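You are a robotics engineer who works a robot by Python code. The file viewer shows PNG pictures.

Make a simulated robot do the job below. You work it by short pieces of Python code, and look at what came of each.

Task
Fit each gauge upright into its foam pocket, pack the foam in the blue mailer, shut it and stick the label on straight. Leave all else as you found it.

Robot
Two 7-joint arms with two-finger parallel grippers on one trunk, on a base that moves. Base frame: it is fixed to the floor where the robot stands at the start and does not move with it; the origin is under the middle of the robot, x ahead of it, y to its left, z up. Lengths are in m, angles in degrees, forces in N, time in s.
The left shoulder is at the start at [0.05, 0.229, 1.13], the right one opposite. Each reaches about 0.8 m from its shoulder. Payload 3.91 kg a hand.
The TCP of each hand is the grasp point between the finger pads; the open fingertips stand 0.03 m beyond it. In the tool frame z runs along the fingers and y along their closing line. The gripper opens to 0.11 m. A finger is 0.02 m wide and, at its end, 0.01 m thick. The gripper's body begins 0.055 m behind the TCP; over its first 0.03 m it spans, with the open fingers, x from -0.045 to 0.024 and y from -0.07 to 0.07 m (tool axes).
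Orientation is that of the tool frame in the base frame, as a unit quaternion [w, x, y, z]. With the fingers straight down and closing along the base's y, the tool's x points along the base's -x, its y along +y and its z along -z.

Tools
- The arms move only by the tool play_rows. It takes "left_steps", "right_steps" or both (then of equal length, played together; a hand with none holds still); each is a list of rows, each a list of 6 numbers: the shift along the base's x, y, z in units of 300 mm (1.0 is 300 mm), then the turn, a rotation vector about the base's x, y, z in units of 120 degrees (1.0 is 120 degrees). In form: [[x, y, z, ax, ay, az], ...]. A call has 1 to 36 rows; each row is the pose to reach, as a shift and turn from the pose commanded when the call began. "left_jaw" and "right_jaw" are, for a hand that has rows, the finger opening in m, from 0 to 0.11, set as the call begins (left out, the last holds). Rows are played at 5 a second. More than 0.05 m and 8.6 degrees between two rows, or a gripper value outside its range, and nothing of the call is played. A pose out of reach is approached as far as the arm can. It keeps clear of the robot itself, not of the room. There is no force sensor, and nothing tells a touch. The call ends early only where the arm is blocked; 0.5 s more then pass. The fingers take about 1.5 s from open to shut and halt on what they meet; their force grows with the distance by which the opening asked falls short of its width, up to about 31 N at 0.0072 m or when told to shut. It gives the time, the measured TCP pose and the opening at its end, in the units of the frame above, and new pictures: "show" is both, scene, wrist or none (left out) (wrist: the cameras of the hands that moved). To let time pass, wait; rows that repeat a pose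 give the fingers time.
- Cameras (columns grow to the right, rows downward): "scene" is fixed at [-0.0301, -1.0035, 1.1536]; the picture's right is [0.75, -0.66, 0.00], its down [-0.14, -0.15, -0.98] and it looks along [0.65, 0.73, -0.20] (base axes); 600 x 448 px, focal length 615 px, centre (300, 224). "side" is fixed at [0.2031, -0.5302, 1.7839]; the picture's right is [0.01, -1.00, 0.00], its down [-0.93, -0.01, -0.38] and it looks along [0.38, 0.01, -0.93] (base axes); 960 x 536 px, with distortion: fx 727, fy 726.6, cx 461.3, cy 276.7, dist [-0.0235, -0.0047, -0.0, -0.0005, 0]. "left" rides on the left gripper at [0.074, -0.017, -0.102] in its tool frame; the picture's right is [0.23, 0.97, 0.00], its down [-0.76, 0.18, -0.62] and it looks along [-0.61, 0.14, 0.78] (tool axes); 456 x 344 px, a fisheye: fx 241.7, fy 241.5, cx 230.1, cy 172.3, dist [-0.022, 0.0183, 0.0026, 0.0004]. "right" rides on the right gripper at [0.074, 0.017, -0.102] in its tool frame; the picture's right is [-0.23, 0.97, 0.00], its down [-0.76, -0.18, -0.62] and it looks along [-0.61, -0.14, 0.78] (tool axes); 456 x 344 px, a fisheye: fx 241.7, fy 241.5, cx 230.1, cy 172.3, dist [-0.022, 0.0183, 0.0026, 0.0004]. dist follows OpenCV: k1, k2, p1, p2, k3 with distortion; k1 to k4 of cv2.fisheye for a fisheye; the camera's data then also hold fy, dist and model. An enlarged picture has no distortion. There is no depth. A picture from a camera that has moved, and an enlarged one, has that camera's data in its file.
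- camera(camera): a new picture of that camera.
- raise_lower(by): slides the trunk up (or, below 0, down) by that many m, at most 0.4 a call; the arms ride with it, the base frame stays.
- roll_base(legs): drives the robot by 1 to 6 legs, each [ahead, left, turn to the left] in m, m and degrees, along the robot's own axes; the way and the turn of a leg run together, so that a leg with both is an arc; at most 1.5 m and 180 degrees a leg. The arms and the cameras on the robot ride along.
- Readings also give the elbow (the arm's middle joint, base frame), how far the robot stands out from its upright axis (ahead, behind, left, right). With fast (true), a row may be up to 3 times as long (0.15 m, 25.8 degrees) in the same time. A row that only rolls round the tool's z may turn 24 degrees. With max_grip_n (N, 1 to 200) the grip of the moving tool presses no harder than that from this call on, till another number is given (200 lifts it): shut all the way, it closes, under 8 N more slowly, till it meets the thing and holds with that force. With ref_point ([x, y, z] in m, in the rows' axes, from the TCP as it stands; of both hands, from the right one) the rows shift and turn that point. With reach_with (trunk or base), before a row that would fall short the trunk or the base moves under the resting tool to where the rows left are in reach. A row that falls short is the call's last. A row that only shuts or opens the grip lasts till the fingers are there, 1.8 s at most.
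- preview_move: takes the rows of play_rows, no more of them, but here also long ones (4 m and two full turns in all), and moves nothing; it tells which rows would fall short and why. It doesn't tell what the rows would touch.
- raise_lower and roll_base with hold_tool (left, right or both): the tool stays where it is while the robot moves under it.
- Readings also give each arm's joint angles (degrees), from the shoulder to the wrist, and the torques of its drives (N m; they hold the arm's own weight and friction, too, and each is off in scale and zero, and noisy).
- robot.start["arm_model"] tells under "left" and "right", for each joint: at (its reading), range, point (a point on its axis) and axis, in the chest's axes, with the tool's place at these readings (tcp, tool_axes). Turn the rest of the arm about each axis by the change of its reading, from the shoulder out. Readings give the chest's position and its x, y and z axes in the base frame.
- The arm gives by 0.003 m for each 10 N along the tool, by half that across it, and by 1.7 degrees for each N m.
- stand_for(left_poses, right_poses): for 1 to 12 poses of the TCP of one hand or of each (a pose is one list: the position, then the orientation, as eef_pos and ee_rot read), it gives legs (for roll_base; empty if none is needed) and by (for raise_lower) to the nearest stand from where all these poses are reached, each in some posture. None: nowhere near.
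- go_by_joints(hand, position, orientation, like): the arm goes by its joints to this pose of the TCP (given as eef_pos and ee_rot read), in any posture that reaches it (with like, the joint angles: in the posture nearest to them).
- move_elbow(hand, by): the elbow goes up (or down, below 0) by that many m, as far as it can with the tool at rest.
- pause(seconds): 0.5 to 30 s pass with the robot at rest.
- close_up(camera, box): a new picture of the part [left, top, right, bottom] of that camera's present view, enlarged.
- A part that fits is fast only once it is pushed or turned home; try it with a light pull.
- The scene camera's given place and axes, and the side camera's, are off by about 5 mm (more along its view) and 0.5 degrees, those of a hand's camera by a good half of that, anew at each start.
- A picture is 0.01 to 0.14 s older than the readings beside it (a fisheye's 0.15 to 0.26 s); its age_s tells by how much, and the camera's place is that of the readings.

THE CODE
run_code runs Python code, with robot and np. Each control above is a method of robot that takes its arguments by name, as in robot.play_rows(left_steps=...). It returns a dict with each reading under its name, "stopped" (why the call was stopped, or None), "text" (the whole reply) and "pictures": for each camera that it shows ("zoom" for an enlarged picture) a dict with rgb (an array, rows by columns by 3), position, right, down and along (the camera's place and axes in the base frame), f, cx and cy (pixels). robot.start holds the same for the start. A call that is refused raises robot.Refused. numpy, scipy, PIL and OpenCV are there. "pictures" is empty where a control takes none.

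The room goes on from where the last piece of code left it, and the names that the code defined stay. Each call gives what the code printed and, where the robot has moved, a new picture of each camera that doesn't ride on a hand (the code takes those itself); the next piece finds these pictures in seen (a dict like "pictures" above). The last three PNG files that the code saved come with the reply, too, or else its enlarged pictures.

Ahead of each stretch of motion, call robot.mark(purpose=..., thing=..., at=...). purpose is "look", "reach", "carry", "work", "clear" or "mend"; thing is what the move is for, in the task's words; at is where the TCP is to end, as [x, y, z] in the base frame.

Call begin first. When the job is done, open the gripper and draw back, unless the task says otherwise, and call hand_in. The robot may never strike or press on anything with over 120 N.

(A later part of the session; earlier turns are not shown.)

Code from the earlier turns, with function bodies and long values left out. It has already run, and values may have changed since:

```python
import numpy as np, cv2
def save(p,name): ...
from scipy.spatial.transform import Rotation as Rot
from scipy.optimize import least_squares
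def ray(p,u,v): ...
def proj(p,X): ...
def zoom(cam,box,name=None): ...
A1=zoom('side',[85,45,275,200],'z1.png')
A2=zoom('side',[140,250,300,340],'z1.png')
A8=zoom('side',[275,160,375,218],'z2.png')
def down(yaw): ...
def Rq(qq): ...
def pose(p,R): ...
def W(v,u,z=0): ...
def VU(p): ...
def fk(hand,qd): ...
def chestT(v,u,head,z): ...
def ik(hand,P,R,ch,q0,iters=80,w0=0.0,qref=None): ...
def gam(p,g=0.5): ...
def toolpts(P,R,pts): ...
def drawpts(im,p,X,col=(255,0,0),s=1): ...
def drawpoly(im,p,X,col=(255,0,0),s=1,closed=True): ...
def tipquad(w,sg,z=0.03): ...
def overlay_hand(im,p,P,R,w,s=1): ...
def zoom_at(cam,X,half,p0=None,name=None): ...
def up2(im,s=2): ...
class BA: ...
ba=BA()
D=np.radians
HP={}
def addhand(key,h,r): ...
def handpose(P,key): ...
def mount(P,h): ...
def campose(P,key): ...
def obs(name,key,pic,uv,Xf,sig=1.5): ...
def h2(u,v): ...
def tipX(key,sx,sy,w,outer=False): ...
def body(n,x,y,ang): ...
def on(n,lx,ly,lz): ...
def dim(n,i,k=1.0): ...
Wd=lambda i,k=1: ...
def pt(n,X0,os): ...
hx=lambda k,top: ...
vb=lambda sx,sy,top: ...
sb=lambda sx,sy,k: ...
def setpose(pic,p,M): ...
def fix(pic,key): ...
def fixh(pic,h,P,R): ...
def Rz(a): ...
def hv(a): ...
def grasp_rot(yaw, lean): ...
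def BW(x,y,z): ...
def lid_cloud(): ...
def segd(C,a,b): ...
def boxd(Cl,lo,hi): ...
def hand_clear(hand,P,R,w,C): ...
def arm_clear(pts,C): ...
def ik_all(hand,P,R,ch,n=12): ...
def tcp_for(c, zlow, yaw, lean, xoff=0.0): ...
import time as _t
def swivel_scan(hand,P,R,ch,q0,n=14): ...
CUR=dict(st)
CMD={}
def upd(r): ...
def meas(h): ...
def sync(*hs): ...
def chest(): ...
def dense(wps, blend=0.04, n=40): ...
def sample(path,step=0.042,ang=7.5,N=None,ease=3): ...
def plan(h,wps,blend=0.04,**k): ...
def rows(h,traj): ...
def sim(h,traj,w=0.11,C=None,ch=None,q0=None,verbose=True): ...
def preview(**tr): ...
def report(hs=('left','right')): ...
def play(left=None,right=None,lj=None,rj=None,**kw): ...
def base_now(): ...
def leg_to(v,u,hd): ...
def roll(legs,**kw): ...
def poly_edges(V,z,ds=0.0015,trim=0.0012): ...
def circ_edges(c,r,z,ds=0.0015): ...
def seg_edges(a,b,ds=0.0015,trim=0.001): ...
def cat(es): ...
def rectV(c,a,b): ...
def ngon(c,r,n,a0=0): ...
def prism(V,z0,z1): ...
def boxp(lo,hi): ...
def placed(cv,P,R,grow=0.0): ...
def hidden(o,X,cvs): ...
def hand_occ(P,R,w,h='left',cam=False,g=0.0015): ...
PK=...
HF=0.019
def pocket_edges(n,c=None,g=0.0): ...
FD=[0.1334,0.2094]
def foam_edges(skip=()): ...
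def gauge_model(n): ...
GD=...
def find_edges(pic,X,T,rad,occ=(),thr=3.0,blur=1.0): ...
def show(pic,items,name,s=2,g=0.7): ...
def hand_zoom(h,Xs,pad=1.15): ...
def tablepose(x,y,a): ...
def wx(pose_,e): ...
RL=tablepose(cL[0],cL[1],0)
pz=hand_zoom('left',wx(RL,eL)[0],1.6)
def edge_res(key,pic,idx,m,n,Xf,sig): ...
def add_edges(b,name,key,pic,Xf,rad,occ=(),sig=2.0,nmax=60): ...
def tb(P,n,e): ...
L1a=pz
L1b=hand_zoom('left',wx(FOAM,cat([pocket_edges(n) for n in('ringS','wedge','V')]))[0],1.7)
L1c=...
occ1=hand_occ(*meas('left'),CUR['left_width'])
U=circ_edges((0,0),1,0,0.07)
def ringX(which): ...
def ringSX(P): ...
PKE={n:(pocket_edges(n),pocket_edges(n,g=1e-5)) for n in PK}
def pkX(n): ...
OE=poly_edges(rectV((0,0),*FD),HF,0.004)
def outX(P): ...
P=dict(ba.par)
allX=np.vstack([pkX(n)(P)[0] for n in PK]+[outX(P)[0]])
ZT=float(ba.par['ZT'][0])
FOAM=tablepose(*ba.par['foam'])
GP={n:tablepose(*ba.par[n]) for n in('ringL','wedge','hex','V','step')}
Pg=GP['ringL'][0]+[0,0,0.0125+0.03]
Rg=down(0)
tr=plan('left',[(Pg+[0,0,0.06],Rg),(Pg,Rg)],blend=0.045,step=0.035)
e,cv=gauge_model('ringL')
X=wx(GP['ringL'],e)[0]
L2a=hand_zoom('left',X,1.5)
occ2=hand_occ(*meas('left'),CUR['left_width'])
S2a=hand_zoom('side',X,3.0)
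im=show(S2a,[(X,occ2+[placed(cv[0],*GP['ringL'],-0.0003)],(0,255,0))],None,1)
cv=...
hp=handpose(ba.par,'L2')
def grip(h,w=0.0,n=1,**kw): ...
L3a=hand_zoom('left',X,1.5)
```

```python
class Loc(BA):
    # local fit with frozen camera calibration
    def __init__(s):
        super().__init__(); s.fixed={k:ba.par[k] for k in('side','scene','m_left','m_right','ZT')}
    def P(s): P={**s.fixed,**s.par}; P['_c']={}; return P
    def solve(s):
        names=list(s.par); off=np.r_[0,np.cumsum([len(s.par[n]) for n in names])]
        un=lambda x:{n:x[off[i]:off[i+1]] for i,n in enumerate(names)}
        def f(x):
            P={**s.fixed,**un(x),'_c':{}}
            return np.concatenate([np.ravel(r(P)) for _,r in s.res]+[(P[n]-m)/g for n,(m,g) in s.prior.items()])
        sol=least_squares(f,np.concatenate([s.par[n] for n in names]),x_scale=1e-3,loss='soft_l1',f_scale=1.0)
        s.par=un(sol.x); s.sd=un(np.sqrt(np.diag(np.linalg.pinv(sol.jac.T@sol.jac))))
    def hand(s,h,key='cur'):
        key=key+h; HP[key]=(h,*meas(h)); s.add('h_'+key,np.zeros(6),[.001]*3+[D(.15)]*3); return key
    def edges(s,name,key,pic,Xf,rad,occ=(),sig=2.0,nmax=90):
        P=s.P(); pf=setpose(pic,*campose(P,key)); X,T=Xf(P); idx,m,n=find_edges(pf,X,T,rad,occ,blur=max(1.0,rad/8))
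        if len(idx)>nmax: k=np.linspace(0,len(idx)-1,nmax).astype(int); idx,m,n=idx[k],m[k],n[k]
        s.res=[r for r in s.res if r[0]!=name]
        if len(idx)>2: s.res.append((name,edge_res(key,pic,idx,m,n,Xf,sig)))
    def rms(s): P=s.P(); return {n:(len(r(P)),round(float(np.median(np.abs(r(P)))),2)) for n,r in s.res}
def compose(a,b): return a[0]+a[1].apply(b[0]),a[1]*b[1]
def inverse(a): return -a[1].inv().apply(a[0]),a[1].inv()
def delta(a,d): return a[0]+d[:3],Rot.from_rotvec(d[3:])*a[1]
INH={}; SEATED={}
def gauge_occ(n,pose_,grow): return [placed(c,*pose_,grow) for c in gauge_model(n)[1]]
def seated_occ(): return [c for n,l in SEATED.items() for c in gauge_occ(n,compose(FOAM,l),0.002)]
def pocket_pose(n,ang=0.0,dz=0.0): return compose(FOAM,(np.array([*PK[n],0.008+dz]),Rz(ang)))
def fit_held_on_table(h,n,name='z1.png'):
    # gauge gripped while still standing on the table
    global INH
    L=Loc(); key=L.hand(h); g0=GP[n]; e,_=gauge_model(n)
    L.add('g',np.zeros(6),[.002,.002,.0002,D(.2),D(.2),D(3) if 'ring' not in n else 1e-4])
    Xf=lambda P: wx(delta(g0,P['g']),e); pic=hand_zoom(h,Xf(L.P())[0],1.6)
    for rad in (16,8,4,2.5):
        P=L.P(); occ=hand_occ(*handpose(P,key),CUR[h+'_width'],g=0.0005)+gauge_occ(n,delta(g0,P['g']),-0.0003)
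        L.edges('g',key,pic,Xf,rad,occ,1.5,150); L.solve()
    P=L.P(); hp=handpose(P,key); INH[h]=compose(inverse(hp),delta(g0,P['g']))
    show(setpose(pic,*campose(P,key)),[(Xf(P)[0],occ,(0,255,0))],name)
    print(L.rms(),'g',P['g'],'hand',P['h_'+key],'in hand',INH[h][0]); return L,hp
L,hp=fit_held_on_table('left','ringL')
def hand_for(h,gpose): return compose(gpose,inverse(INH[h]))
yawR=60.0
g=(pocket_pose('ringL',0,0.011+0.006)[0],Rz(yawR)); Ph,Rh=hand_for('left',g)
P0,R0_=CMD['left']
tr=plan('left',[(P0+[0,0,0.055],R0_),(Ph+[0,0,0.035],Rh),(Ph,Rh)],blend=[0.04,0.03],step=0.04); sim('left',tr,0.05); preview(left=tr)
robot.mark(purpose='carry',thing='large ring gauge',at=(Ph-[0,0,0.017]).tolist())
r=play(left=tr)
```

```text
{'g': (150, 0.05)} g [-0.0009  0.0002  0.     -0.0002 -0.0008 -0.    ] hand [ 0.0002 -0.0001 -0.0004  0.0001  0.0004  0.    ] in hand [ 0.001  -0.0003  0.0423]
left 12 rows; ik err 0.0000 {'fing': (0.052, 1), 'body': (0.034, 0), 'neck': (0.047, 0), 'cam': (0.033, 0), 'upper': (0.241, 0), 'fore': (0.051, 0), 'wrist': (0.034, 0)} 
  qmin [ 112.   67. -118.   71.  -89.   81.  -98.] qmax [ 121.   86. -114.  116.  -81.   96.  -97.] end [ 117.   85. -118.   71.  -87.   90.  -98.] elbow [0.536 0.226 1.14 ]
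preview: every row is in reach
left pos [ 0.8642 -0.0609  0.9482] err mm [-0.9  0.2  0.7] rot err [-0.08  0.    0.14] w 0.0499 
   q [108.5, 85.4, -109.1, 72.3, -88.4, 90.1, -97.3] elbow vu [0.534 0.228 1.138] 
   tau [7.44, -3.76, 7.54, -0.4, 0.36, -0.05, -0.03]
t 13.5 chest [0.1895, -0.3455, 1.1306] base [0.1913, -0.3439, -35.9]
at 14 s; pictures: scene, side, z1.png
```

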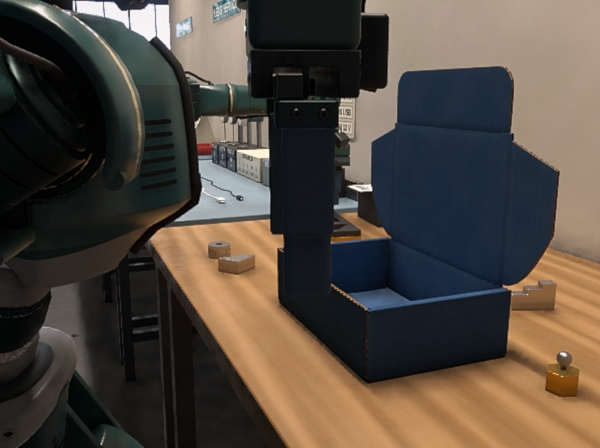

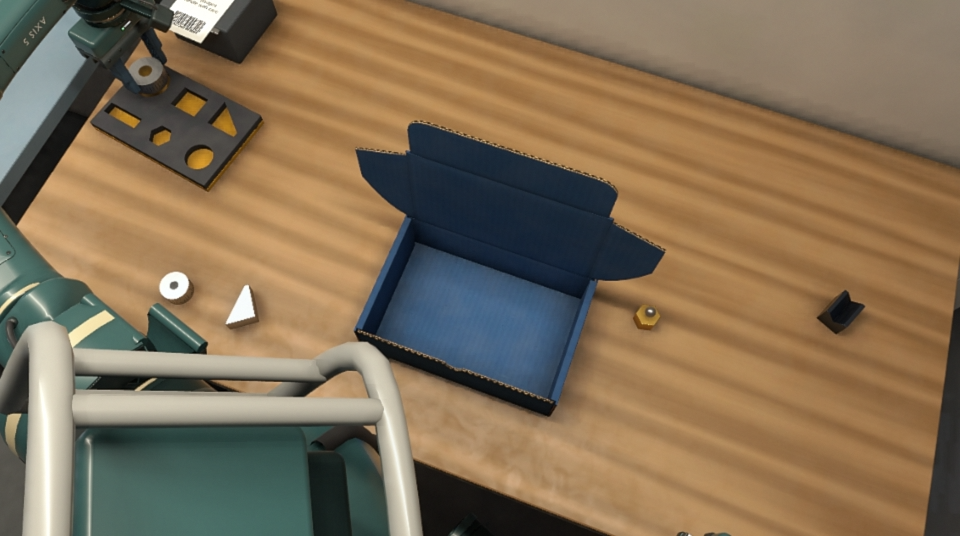

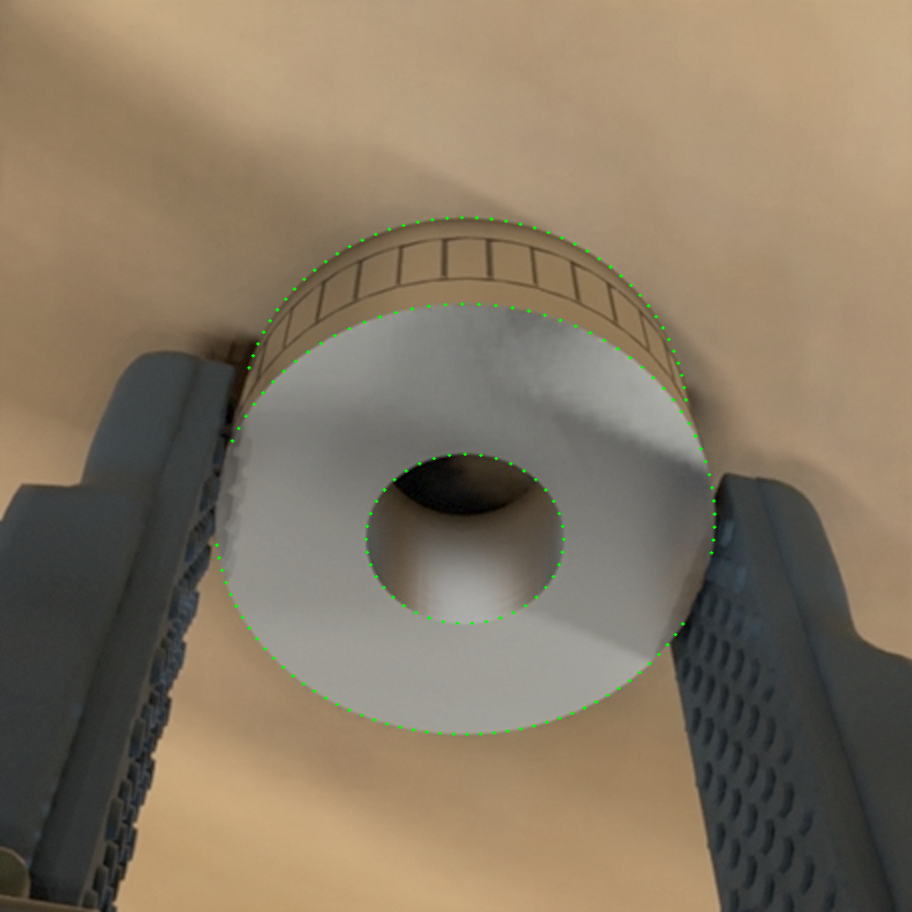

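```python
FD=[float(a) for a in ba.par['foam_d'][:2]]
def fit_over(h,n,ang=0.0,side=True,foam_sig=0.0003,g_sig=(0.0006,1.0),rads=(14,7,4,2.5),out=True):
    global FOAM
    L=Loc(); key=L.hand(h); e,_=gauge_model(n); F0=FOAM; G0=INH[h]; w=CUR[h+'_width']
    L.add('G',np.zeros(6),[g_sig[0]]*3+[D(g_sig[1])]*3); L.add('F',np.zeros(6),[foam_sig,foam_sig,1e-5,1e-5,1e-5,foam_sig/0.1])
    fe=foam_edges(skip=SEATED); pe=pocket_edges(n)
    gp=lambda P: compose(handpose(P,key),delta(G0,P['G'])); fp=lambda P: delta(F0,P['F'])
    Xg=lambda P: wx(gp(P),e); Xfo=lambda P: wx(fp(P),fe)
    P=L.P(); near=np.vstack([Xg(P)[0],wx(F0,pe)[0]])
    pics=[(key,hand_zoom(h,near,1.5),'hz'),(key,hand_zoom(h,near,3.2),'hw')]
    if side: pics.append(('side',hand_zoom('side',np.vstack([near,wx(F0,cat([pocket_edges('V'),pocket_edges('hex')]))[0]]),1.3),'sz'))
    for rad in rads:
        P=L.P()
        for k,pic,nm in pics:
            occ=hand_occ(*handpose(P,key),w,h,cam=(k=='side'),g=0.001)+seated_occ(); sc=min(1,max(0.5,pic['f']/np.linalg.norm(pic['position']-F0[0])/4500))
            if nm!='hw': L.edges('g'+nm,k,pic,Xg,max(2,rad*sc),occ+gauge_occ(n,gp(P),-0.0003),1.5,120)
            L.edges('f'+nm,k,pic,Xfo,max(2,min(rad*sc,4) if k=='side' and foam_sig<0.001 else rad*sc),occ+gauge_occ(n,gp(P),0.001),1.5,150)
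        L.solve()
    P=L.P(); FOAM=fp(P); INH[h]=delta(G0,P['G']); G=gp(P)
    rel=compose(inverse(pocket_pose(n,ang)),G); relF=compose(inverse(FOAM),G)
    print(L.rms()); print('hand d',P['h_'+key],'\nG d',P['G'],'\nF d',P['F'])
    print('gauge in foam: off mm',((relF[0]-[*PK[n],0.008])*1000).round(2),'rot',np.degrees(rel[1].as_rotvec()).round(2))
    if out:
      for i,(k,pic,nm) in enumerate(pics):
        occ=hand_occ(*handpose(P,key),w,h,cam=(k=='side'),g=0.001)+seated_occ()
        show(setpose(pic,*campose(P,k)),[(Xg(P)[0],occ+gauge_occ(n,G,-0.0003),(0,255,0)),(Xfo(P)[0],occ+gauge_occ(n,G,0.0005),(255,0,0))],'z%d.png'%(i+1),1 if k=='side' else 2)
    return G,handpose(P,key),pics
G,hp,pics=fit_over('left','ringL',60+29.2)
```

```text
{'ghz': (120, 0.12), 'fhz': (62, 0.21), 'fhw': (150, 0.19), 'gsz': (120, 0.08), 'fsz': (150, 0.13)}
hand d [-0.0002 -0.0001 -0.0018  0.0028  0.0068 -0.0006] 
G d [-0.     -0.0001  0.0001  0.0027 -0.0022  0.    ] 
F d [-0.0005  0.0005  0.     -0.     -0.      0.0004]
gauge in foam: off mm [-0.5  -0.74 15.88] rot [ 0.22 -0.    0.1 ]
at 14 s; pictures: z1.png, z2.png, z3.png
```

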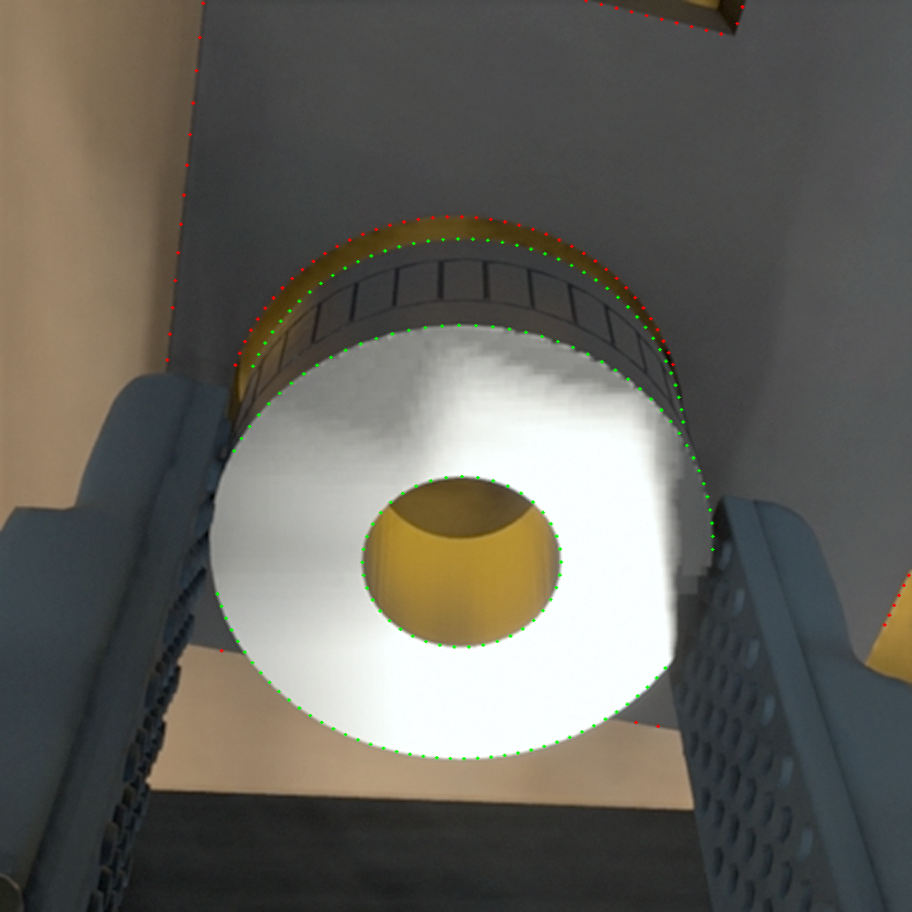

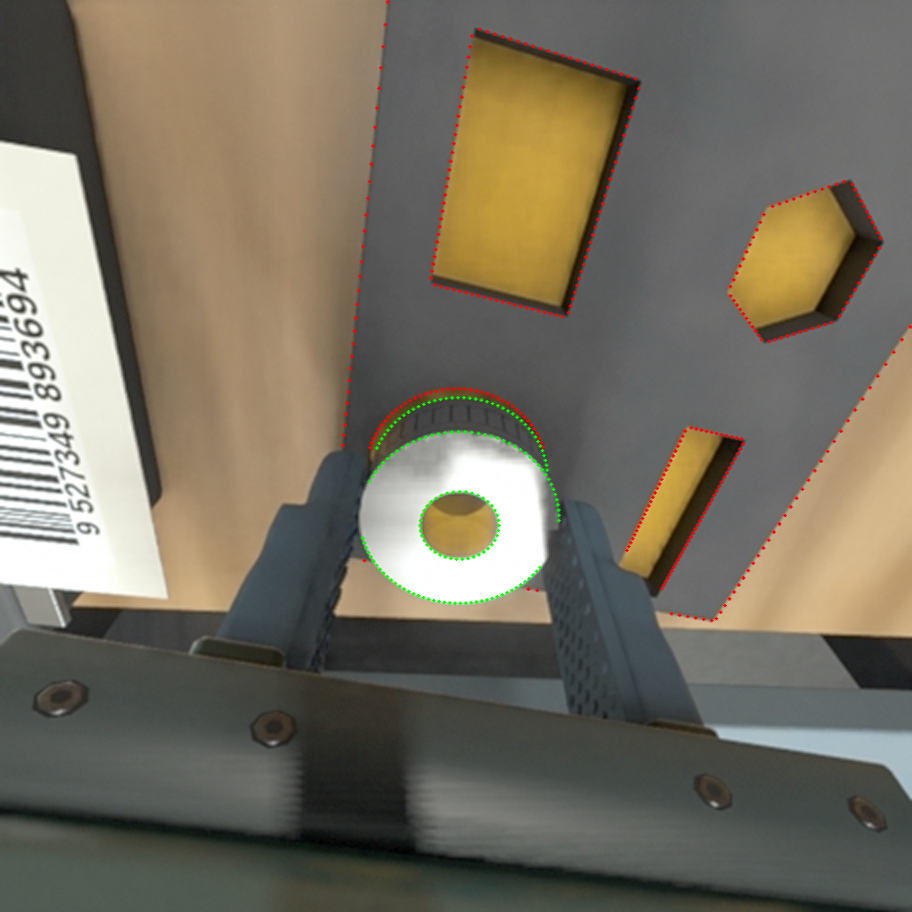

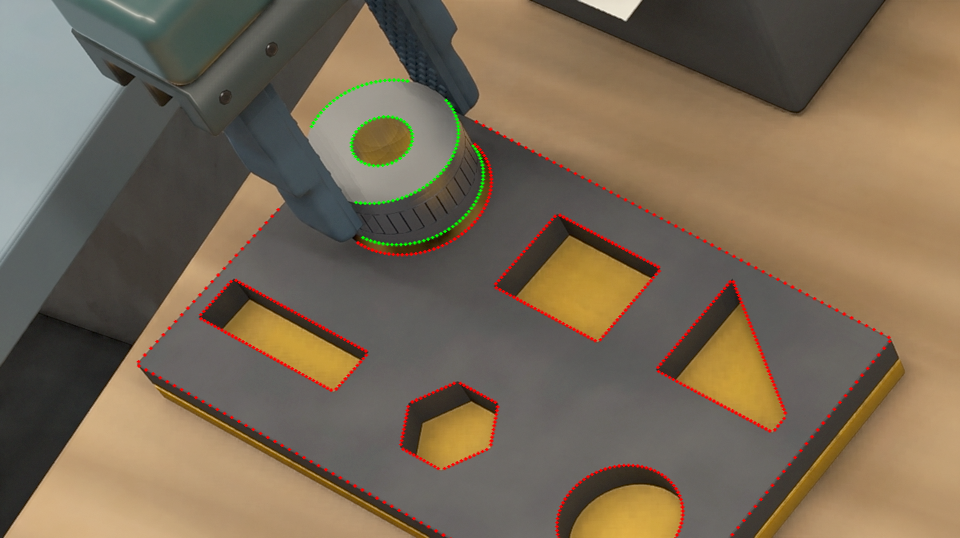

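```python
pic=pics[2][1]
# pocket depth from the floor corner of the V pocket (side picture)
o,d=ray(pic,570,236); c=FOAM[0]+FOAM[1].apply([PK['V'][0]+0.0169,PK['V'][1]+0.0219,0]); t=((c-o)[:2]@d[:2])/(d[:2]@d[:2]); print('floor z above table',(o+t*d)[2]-ZT)
def insert_traj(h,G,n,ang,zend=-0.0004,fixrot=True):
    tgt=pocket_pose(n,ang); rel=compose(inverse(FOAM),G); h0=rel[0][2]-0.008
    P0,R0_=CMD[h]; hp=hand_for(h,G); tr=[]
    dR=tgt[1]*G[1].inv() if fixrot else Rot.identity()
    zs=[h0-0.0005,max(0.0135,h0-0.003),0.012,0.009,0.005,0.0015,zend]; fs=[0.7,1,1,1,1,1,1]
    for z,f in zip(zs,fs):
        Ri=Rot.from_rotvec(dR.as_rotvec()*f)
        gp_=G[0]+(tgt[0]-G[0])*[f,f,0]; gp_[2]=tgt[0][2]+z
        hn=hand_for(h,(gp_,Ri*G[1])); tr.append((P0+hn[0]-hp[0],Ri*R0_))
    return tr
tr=insert_traj('left',G,'ringL',89.2)
print([((p-CMD['left'][0])*1000).round(2).tolist() for p,_ in tr])
r=play(left=tr)
G,hp,pics=fit_over('left','ringL',89.2)
```

```text
floor z above table 0.006432110948036196
[[0.46, 0.34, -0.5], [0.65, 0.49, -2.38], [0.65, 0.49, -3.88], [0.65, 0.49, -6.88], [0.65, 0.49, -10.88], [0.65, 0.49, -14.38], [0.65, 0.49, -16.28]]
left pos [ 0.8681 -0.0605  0.9306] err mm [ 2.4  0.2 -0.6] rot err [0.04 0.2  0.24] w 0.0499 
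   q [106.1, 84.7, -110.0, 71.0, -87.3, 87.0, -98.0] elbow vu [0.536 0.226 1.139] 
   tau [7.87, -4.14, 7.57, -0.75, 0.28, 0.05, -0.09]
t 15.3 chest [0.1894, -0.3455, 1.1306] base [0.1913, -0.3439, -35.9]
{'ghz': (120, 0.1), 'fhz': (66, 0.3), 'fhw': (150, 0.18), 'gsz': (110, 0.11), 'fsz': (150, 0.13)}
hand d [-0.0017 -0.0001 -0.0006  0.0003  0.0056 -0.0004] 
G d [ 0.0001 -0.     -0.0003 -0.0018  0.0014  0.    ] 
F d [ 0.0009  0.0003  0.      0.     -0.     -0.0024]
gauge in foam: off mm [ 0.69  0.08 -0.24] rot [0.19 0.17 0.25]
at 15 s; pictures: scene, side, z1.png, z2.png, z3.png
```

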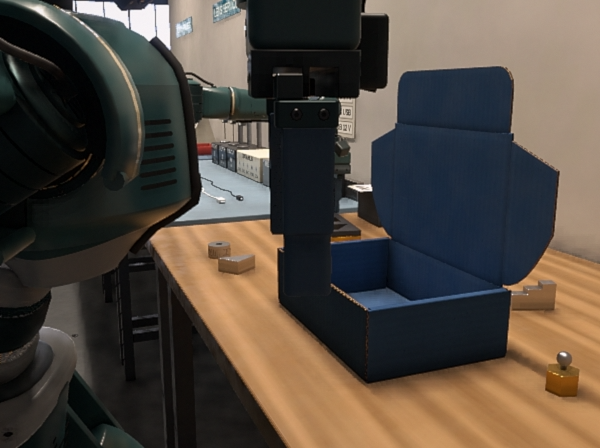

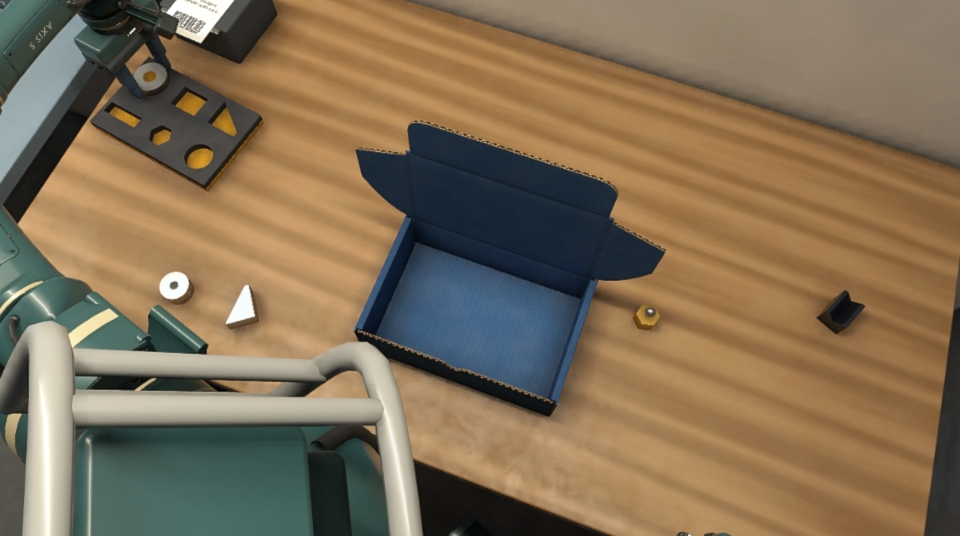

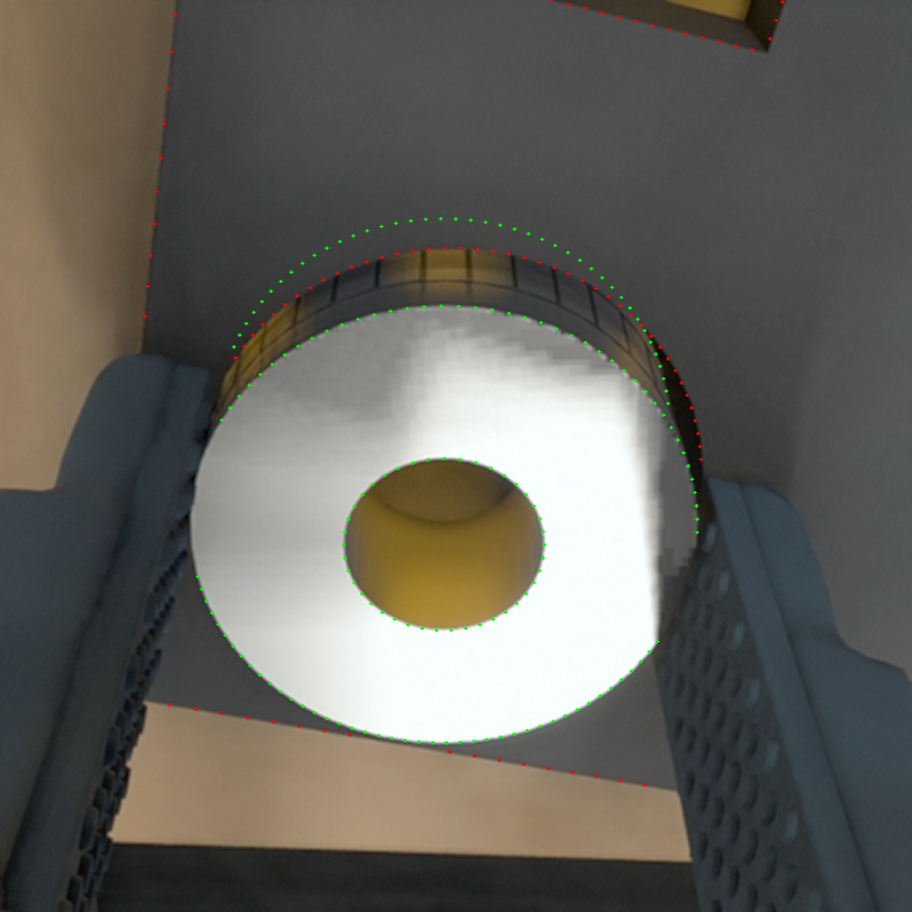

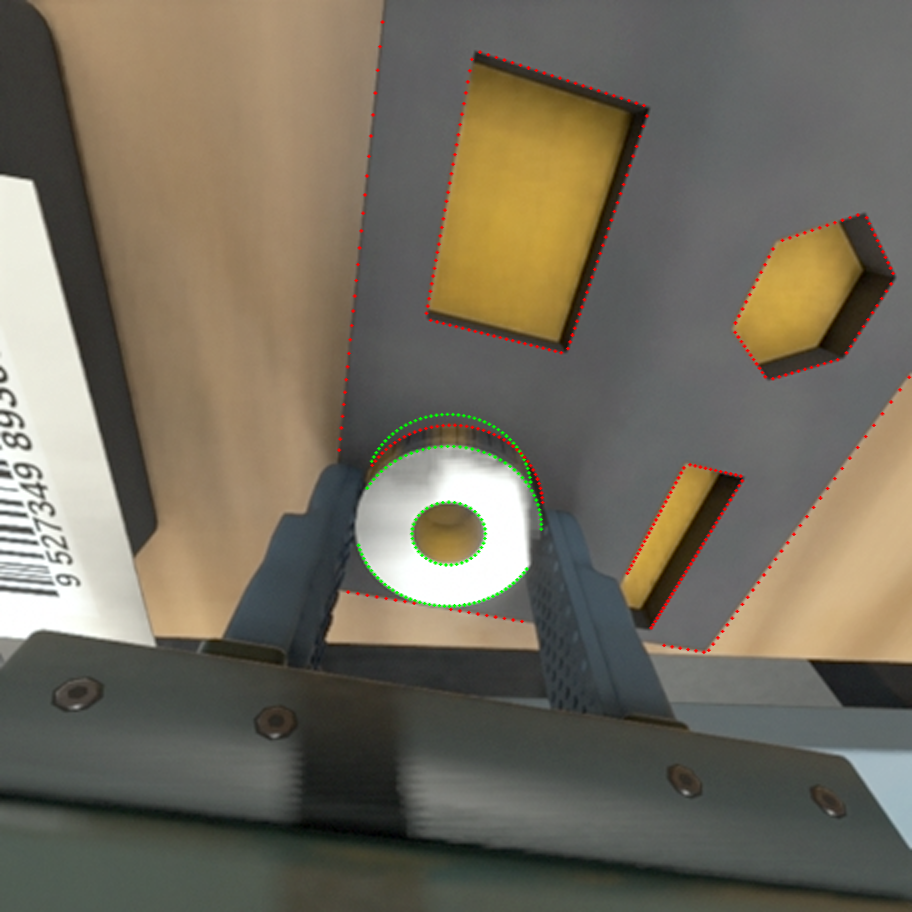

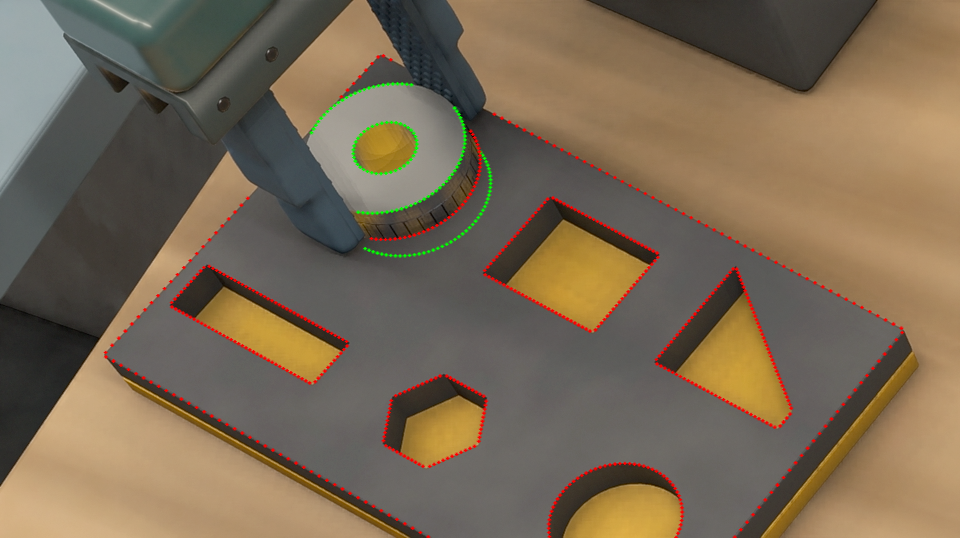

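```python
SEATED['ringL']=compose(inverse(FOAM),G)
robot.mark(purpose='clear',thing='large ring gauge',at=(CMD['left'][0]+[0,0,0.07]).tolist())
r=grip('left',0.06)
sx,sy,sa=ba.par['step']; sa=np.degrees(sa); GP['step']=tablepose(*ba.par['step'])
Ps,Rs=tcp_for([sx,sy],ZT+0.013,sa+90,-35)
print(Ps,VU(Ps))
P0,R0_=CMD['left']
mid=(W(0.885,-0.17,0.995),Rs)
wps=[(P0+[0,0,0.075],R0_),(W(0.85,0.05,1.01),grasp_rot(55,-18)),mid]
tr=plan('left',wps,blend=[0.035,0.08],step=0.04); qq=sim('left',tr,0.075); preview(left=tr)
tr2=sample(dense([mid,(Ps+[0,0,0.05],Rs),(Ps,Rs)],0.035),step=0.03); sim('left',tr2,0.075,q0=qq)
```

```text
left pos [ 0.868  -0.0605  0.9307] err mm [ 2.3  0.2 -0.5] rot err [-0.2  -0.08  0.24] w 0.0592 
   q [106.2, 85.0, -109.9, 71.4, -87.2, 86.6, -98.0] elbow vu [0.539 0.226 1.136] 
   tau [6.72, -2.77, 6.66, -0.91, 0.31, 0.08, -0.04]
t 16.1 chest [0.1892, -0.3456, 1.1306] base [0.1913, -0.3439, -35.9]
[ 0.7051 -0.6235  0.9234] [ 0.8734 -0.3508  0.9234]
left 14 rows; ik err 0.0000 {'fing': (0.089, 13), 'body': (0.104, 13), 'neck': (0.14, 13), 'cam': (0.135, 11), 'upper': (0.219, 13), 'fore': (0.15, 13), 'wrist': (0.158, 13)} 
  qmin [  98.   50. -109.   71.  -89.   79.  -98.] qmax [ 113.   85. -100.   81.  -50.   99.  -77.] end [  98.   50. -100.   72.  -50.   79.  -77.] elbow [0.674 0.099 1.158]
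preview: every row is in reach
left 10 rows; ik err 0.0001 {'fing': (0.077, 6), 'body': (0.089, 8), 'neck': (0.118, 8), 'cam': (0.125, 9), 'upper': (0.097, 9), 'fore': (0.032, 9), 'wrist': (0.111, 7)} 
  qmin [  90.   25. -101.   62.  -52.   64.  -76.] qmax [  98.   49. -100.   72.  -50.   78.  -66.] end [  90.   25. -101.   62.  -52.   64.  -69.] elbow [ 0.715 -0.026  1.128]
at 16 s; pictures: scene, side
```

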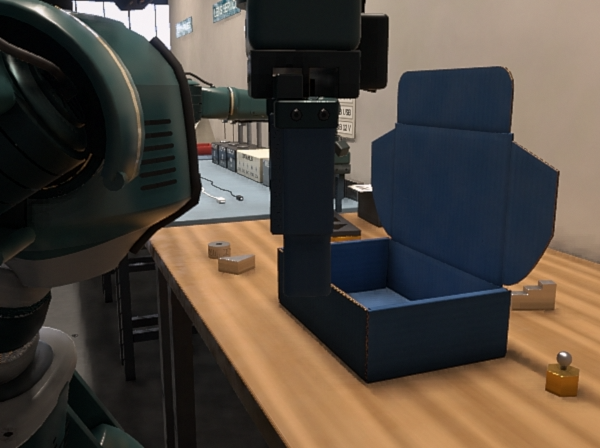

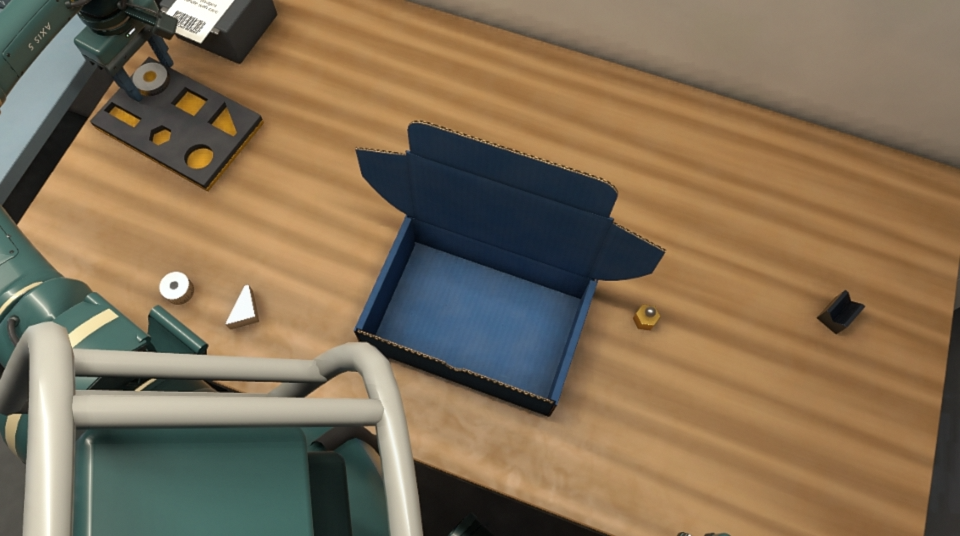

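```python
SEATED.pop('ringL'); G,hp,pics=fit_over('left','ringL',89.2,g_sig=(0.002,1.0),out=False); SEATED['ringL']=compose(inverse(FOAM),G)
robot.mark(purpose='reach',thing='step gauge',at=Ps.tolist())
r=play(left=tr)
pL=robot.camera(camera='left')['pictures']['left']; pLf=fixh(pL,'left',*meas('left'))
e,cv=gauge_model('step'); X=wx(GP['step'],e)[0]
show(pLf,[(X,gauge_occ('step',GP['step'],-0.0003),(0,255,0))],'z1.png')
L4a=hand_zoom('left',X,1.6); show(L4a,[(X,gauge_occ('step',GP['step'],-0.0003),(0,255,0))],'z2.png')
```

```text
{'ghz': (120, 0.09), 'fhz': (72, 0.33), 'fhw': (150, 0.18), 'gsz': (120, 0.13), 'fsz': (150, 0.13)}
hand d [-0.0011 -0.     -0.0011  0.0003  0.0052 -0.0014] 
G d [-0.0002  0.0004  0.0002 -0.0066 -0.0047 -0.    ] 
F d [-0.     -0.0001  0.     -0.     -0.     -0.0005]
gauge in foam: off mm [ 0.99  0.63 -0.78] rot [ 0.2  -0.04  0.22]
left pos [ 0.777  -0.4576  0.9934] err mm [ 0.3 -0.6 -1.6] rot err [-0.04  0.01  0.04] w 0.0592 
   q [97.8, 49.8, -99.7, 71.9, -50.2, 78.6, -76.9] elbow vu [0.675 0.099 1.159] 
   tau [13.61, -0.09, 7.0, -0.67, 0.8, -0.2, -0.05]
t 19.4 chest [0.1892, -0.3455, 1.1305] base [0.1913, -0.3439, -35.9]
at 19 s; pictures: scene, side, z1.png, z2.png
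```

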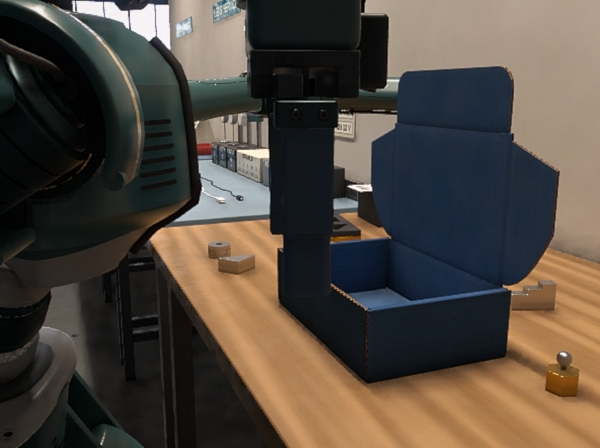

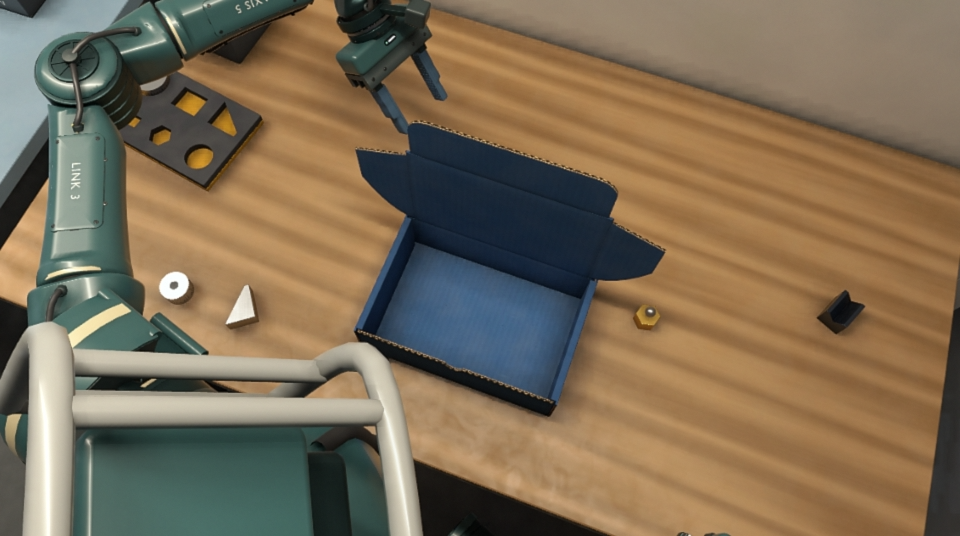

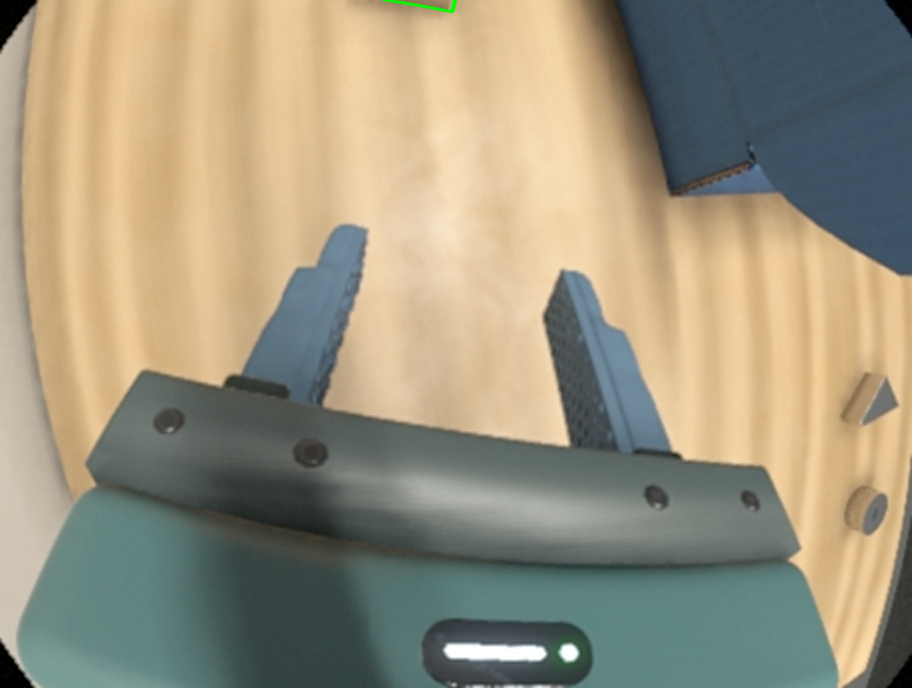

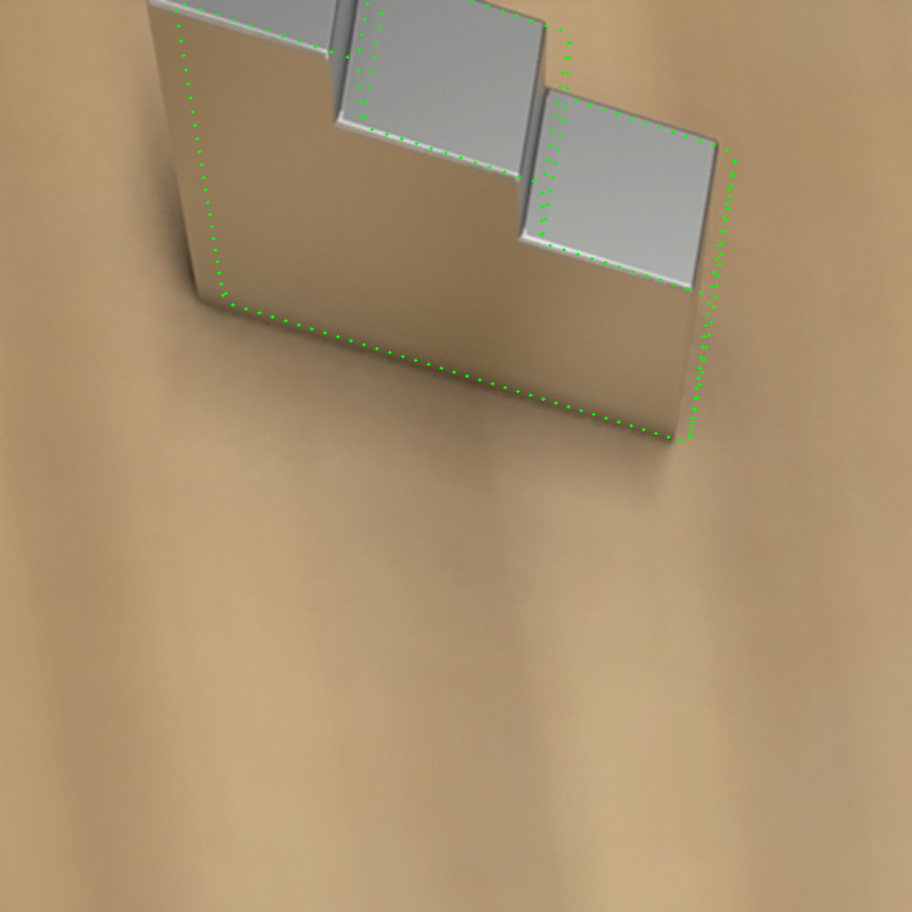

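```python
HFL=0.0072
def pocket_pose(n,ang=0.0,dz=0.0): return compose(FOAM,(np.array([*PK[n],HFL+dz]),Rz(ang)))
GP['step']=(GP['step'][0]+0.0015*hv(sa),GP['step'][1])
Ps,Rs=tcp_for(GP['step'][0],ZT+0.0135,sa+90,-35)
tr=plan('left',[(Ps+[0,0,0.05],Rs),(Ps,Rs)],blend=0.03,step=0.03); sim('left',tr,0.072); preview(left=tr)
r=play(left=tr,lj=0.072)
def fit_on_table(h,n,name='z1.png',rads=(24,12,6,3),pad=1.6,gs=0.0007):
    L=Loc(); key=L.hand(h); g0=GP[n]; e,_=gauge_model(n)
    L.add('g',np.zeros(6),[gs,gs,.0002,D(.05),D(.05),D(1) if 'ring' not in n else 1e-4])
    Xf=lambda P: wx(delta(g0,P['g']),e); pic=hand_zoom(h,Xf(L.P())[0],pad)
    for rad in rads:
        P=L.P(); occ=hand_occ(*handpose(P,key),CUR[h+'_width'],g=0.0005)+gauge_occ(n,delta(g0,P['g']),-0.0003)
        L.edges('g',key,pic,Xf,rad,occ,1.5,200); L.solve()
    P=L.P(); hp=handpose(P,key); GP[n]=delta(g0,P['g'])
    show(setpose(pic,*campose(P,key)),[(Xf(P)[0],occ,(0,255,0))],name)
    rel=compose(inverse(GP[n]),hp); want=compose(inverse(g0),CMD[h])
    print(L.rms(),'g',P['g'],'hand',P['h_'+key],'\nhand vs planned, gauge frame mm',((rel[0]-want[0])*1000).round(2),np.degrees((rel[1]*want[1].inv()).as_rotvec()).round(2)); return hp
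hp=fit_on_table('left','step')
p=zoom('scene',[470,240,600,337],'z2.png')
```

```text
left 10 rows; ik err 0.0001 {'fing': (0.079, 6), 'body': (0.092, 7), 'neck': (0.12, 9), 'cam': (0.126, 7), 'upper': (0.095, 9), 'fore': (0.032, 9), 'wrist': (0.112, 7)} 
  qmin [  90.   25. -101.   61.  -52.   65.  -76.] qmax [  98.   49. -100.   72.  -50.   78.  -66.] end [  90.   25. -101.   61.  -52.   65.  -69.] elbow [ 0.715 -0.028  1.127]
preview: every row is in reach
left pos [ 0.7062 -0.6225  0.9222] err mm [-0.   1.9 -1.7] rot err [-0.07  0.   -0.06] w 0.0726 
   q [89.8, 25.6, -100.3, 62.3, -52.7, 64.4, -68.2] elbow vu [ 0.718 -0.025  1.126] 
   tau [16.18, 0.45, 6.77, -1.09, 0.76, -0.25, -0.07]
t 21.8 chest [0.1901, -0.3458, 1.1296] base [0.1913, -0.3439, -35.9]
{'g': (200, 0.15)} g [ 0.0005  0.0003 -0.     -0.0002  0.0002  0.0074] hand [-0.0013 -0.0007  0.0019  0.0015 -0.0012 -0.0002] 
hand vs planned, gauge frame mm [-1.92 -0.42  0.22] [ 0.07 -0.04 -0.49]
at 22 s; pictures: scene, side, z1.png, z2.png
```

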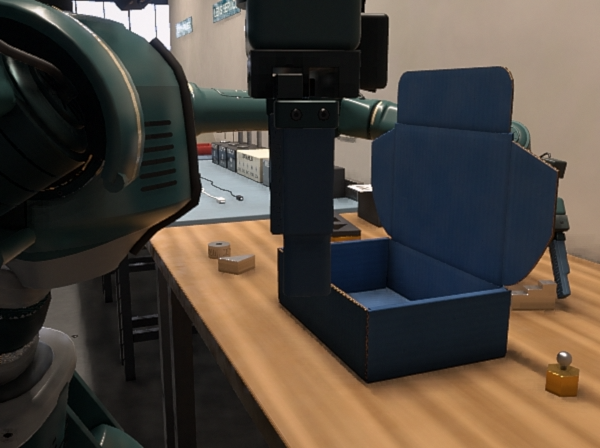

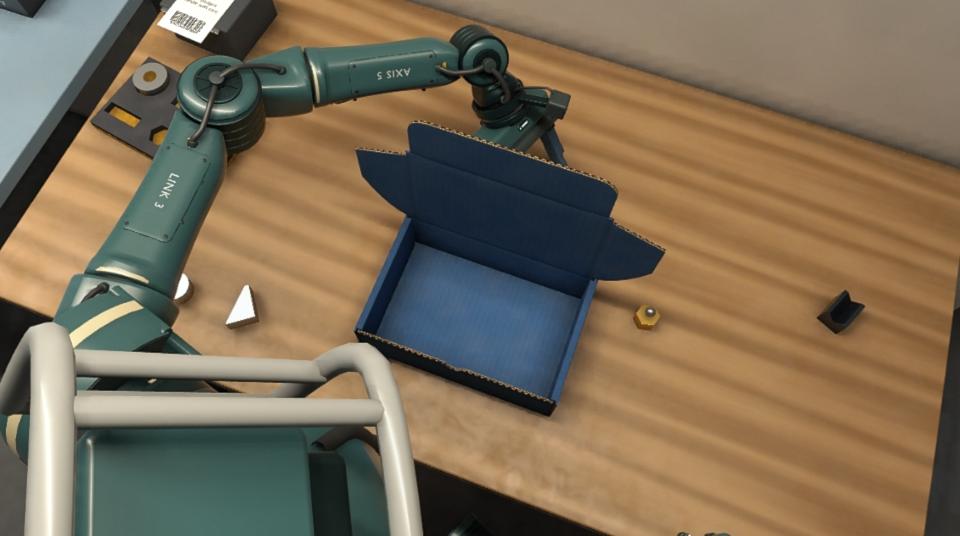

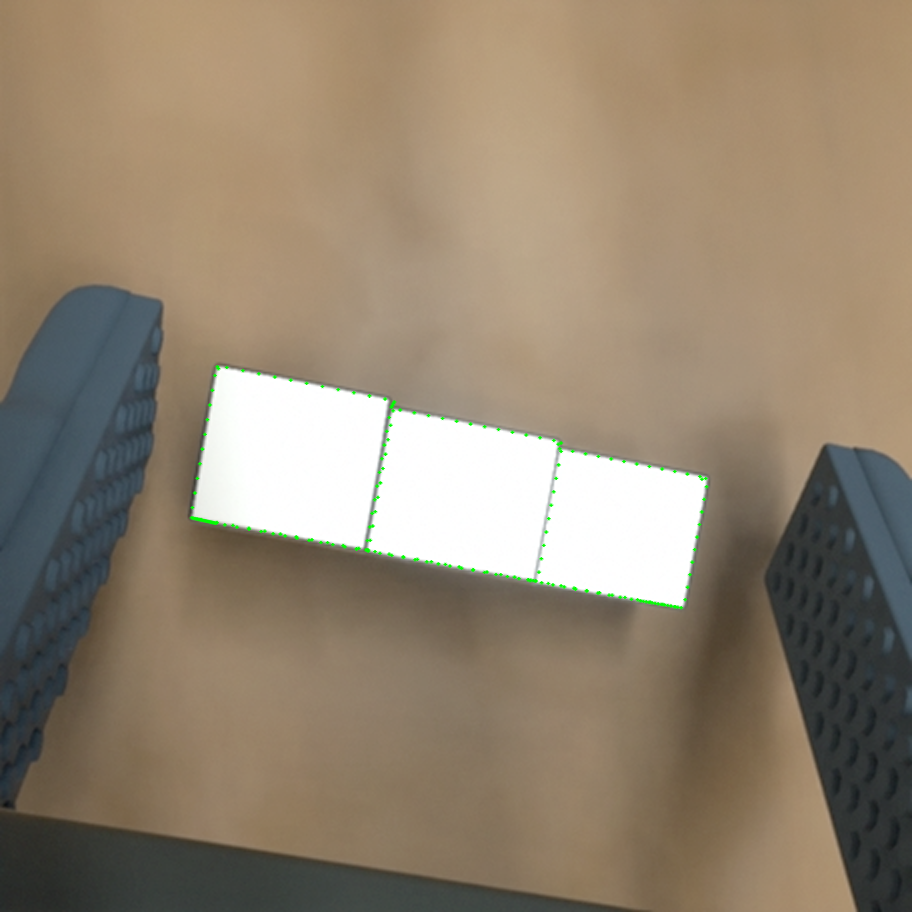

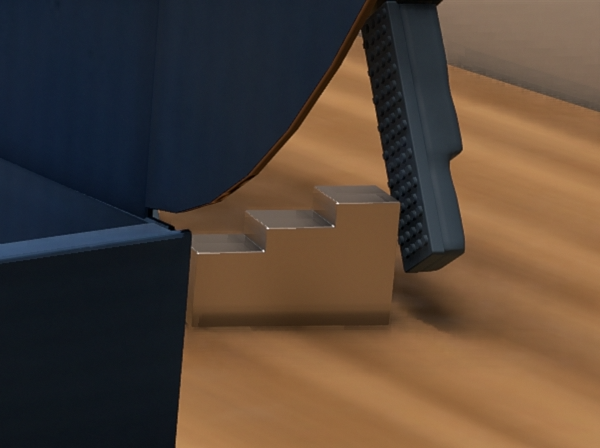

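```python
ps=fix(p,'scene'); c=toolpts(*hp,[[-0.0098,-0.0373,0.03],[0.0098,-0.0373,0.03]]); print('corner z above table',c[:,2]-ZT,proj(ps,c), proj(ps,GP['step'][0]+GP['step'][1].apply([[0.02765,-0.0076,0.0356],[0.02765,-0.0076,0]])))
P0,R0_=CMD['left']; t=(P0+0.0018*hv(sa),Rz(0.45)*R0_)
r=play(left=[t,t,t,t,t],lj=0.0)
L,hp=fit_held_on_table('left','step')
p=zoom('scene',[470,240,600,337],'z2.png'); ps=fix(p,'scene'); c=toolpts(*hp,[[-0.0098,-0.0287,0.03],[0.0098,-0.0287,0.03]]); print('corner z above table',c[:,2]-ZT,proj(ps,c))
```

```text
corner z above table [0.0138 0.025 ] [[411.3456 266.701 ]
 [440.1065 246.9692]] [[405.5307 202.8775]
 [394.4074 325.4366]]
left pos [ 0.7073 -0.6256  0.9222] err mm [-0.3  0.  -1.7] rot err [-0.03 -0.02  0.02] w 0.0557 
   q [89.7, 25.1, -100.3, 61.6, -52.7, 64.4, -67.9] elbow vu [ 0.712 -0.028  1.122] 
   tau [16.51, 1.04, 6.63, -0.92, 0.78, -0.26, -0.06]
t 22.9 chest [0.1901, -0.3457, 1.1296] base [0.1913, -0.3439, -35.9]
{'g': (150, 0.1)} g [ 0.0014 -0.0005  0.      0.0009 -0.0003  0.0019] hand [-0.0003  0.0001 -0.0014 -0.0004  0.0002 -0.    ] in hand [-0.0149 -0.0002  0.0392]
corner z above table [0.0105 0.0217] [[391.3954 278.2955]
 [420.2067 258.7351]]
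at 23 s; pictures: scene, side, z1.png, z2.png
```

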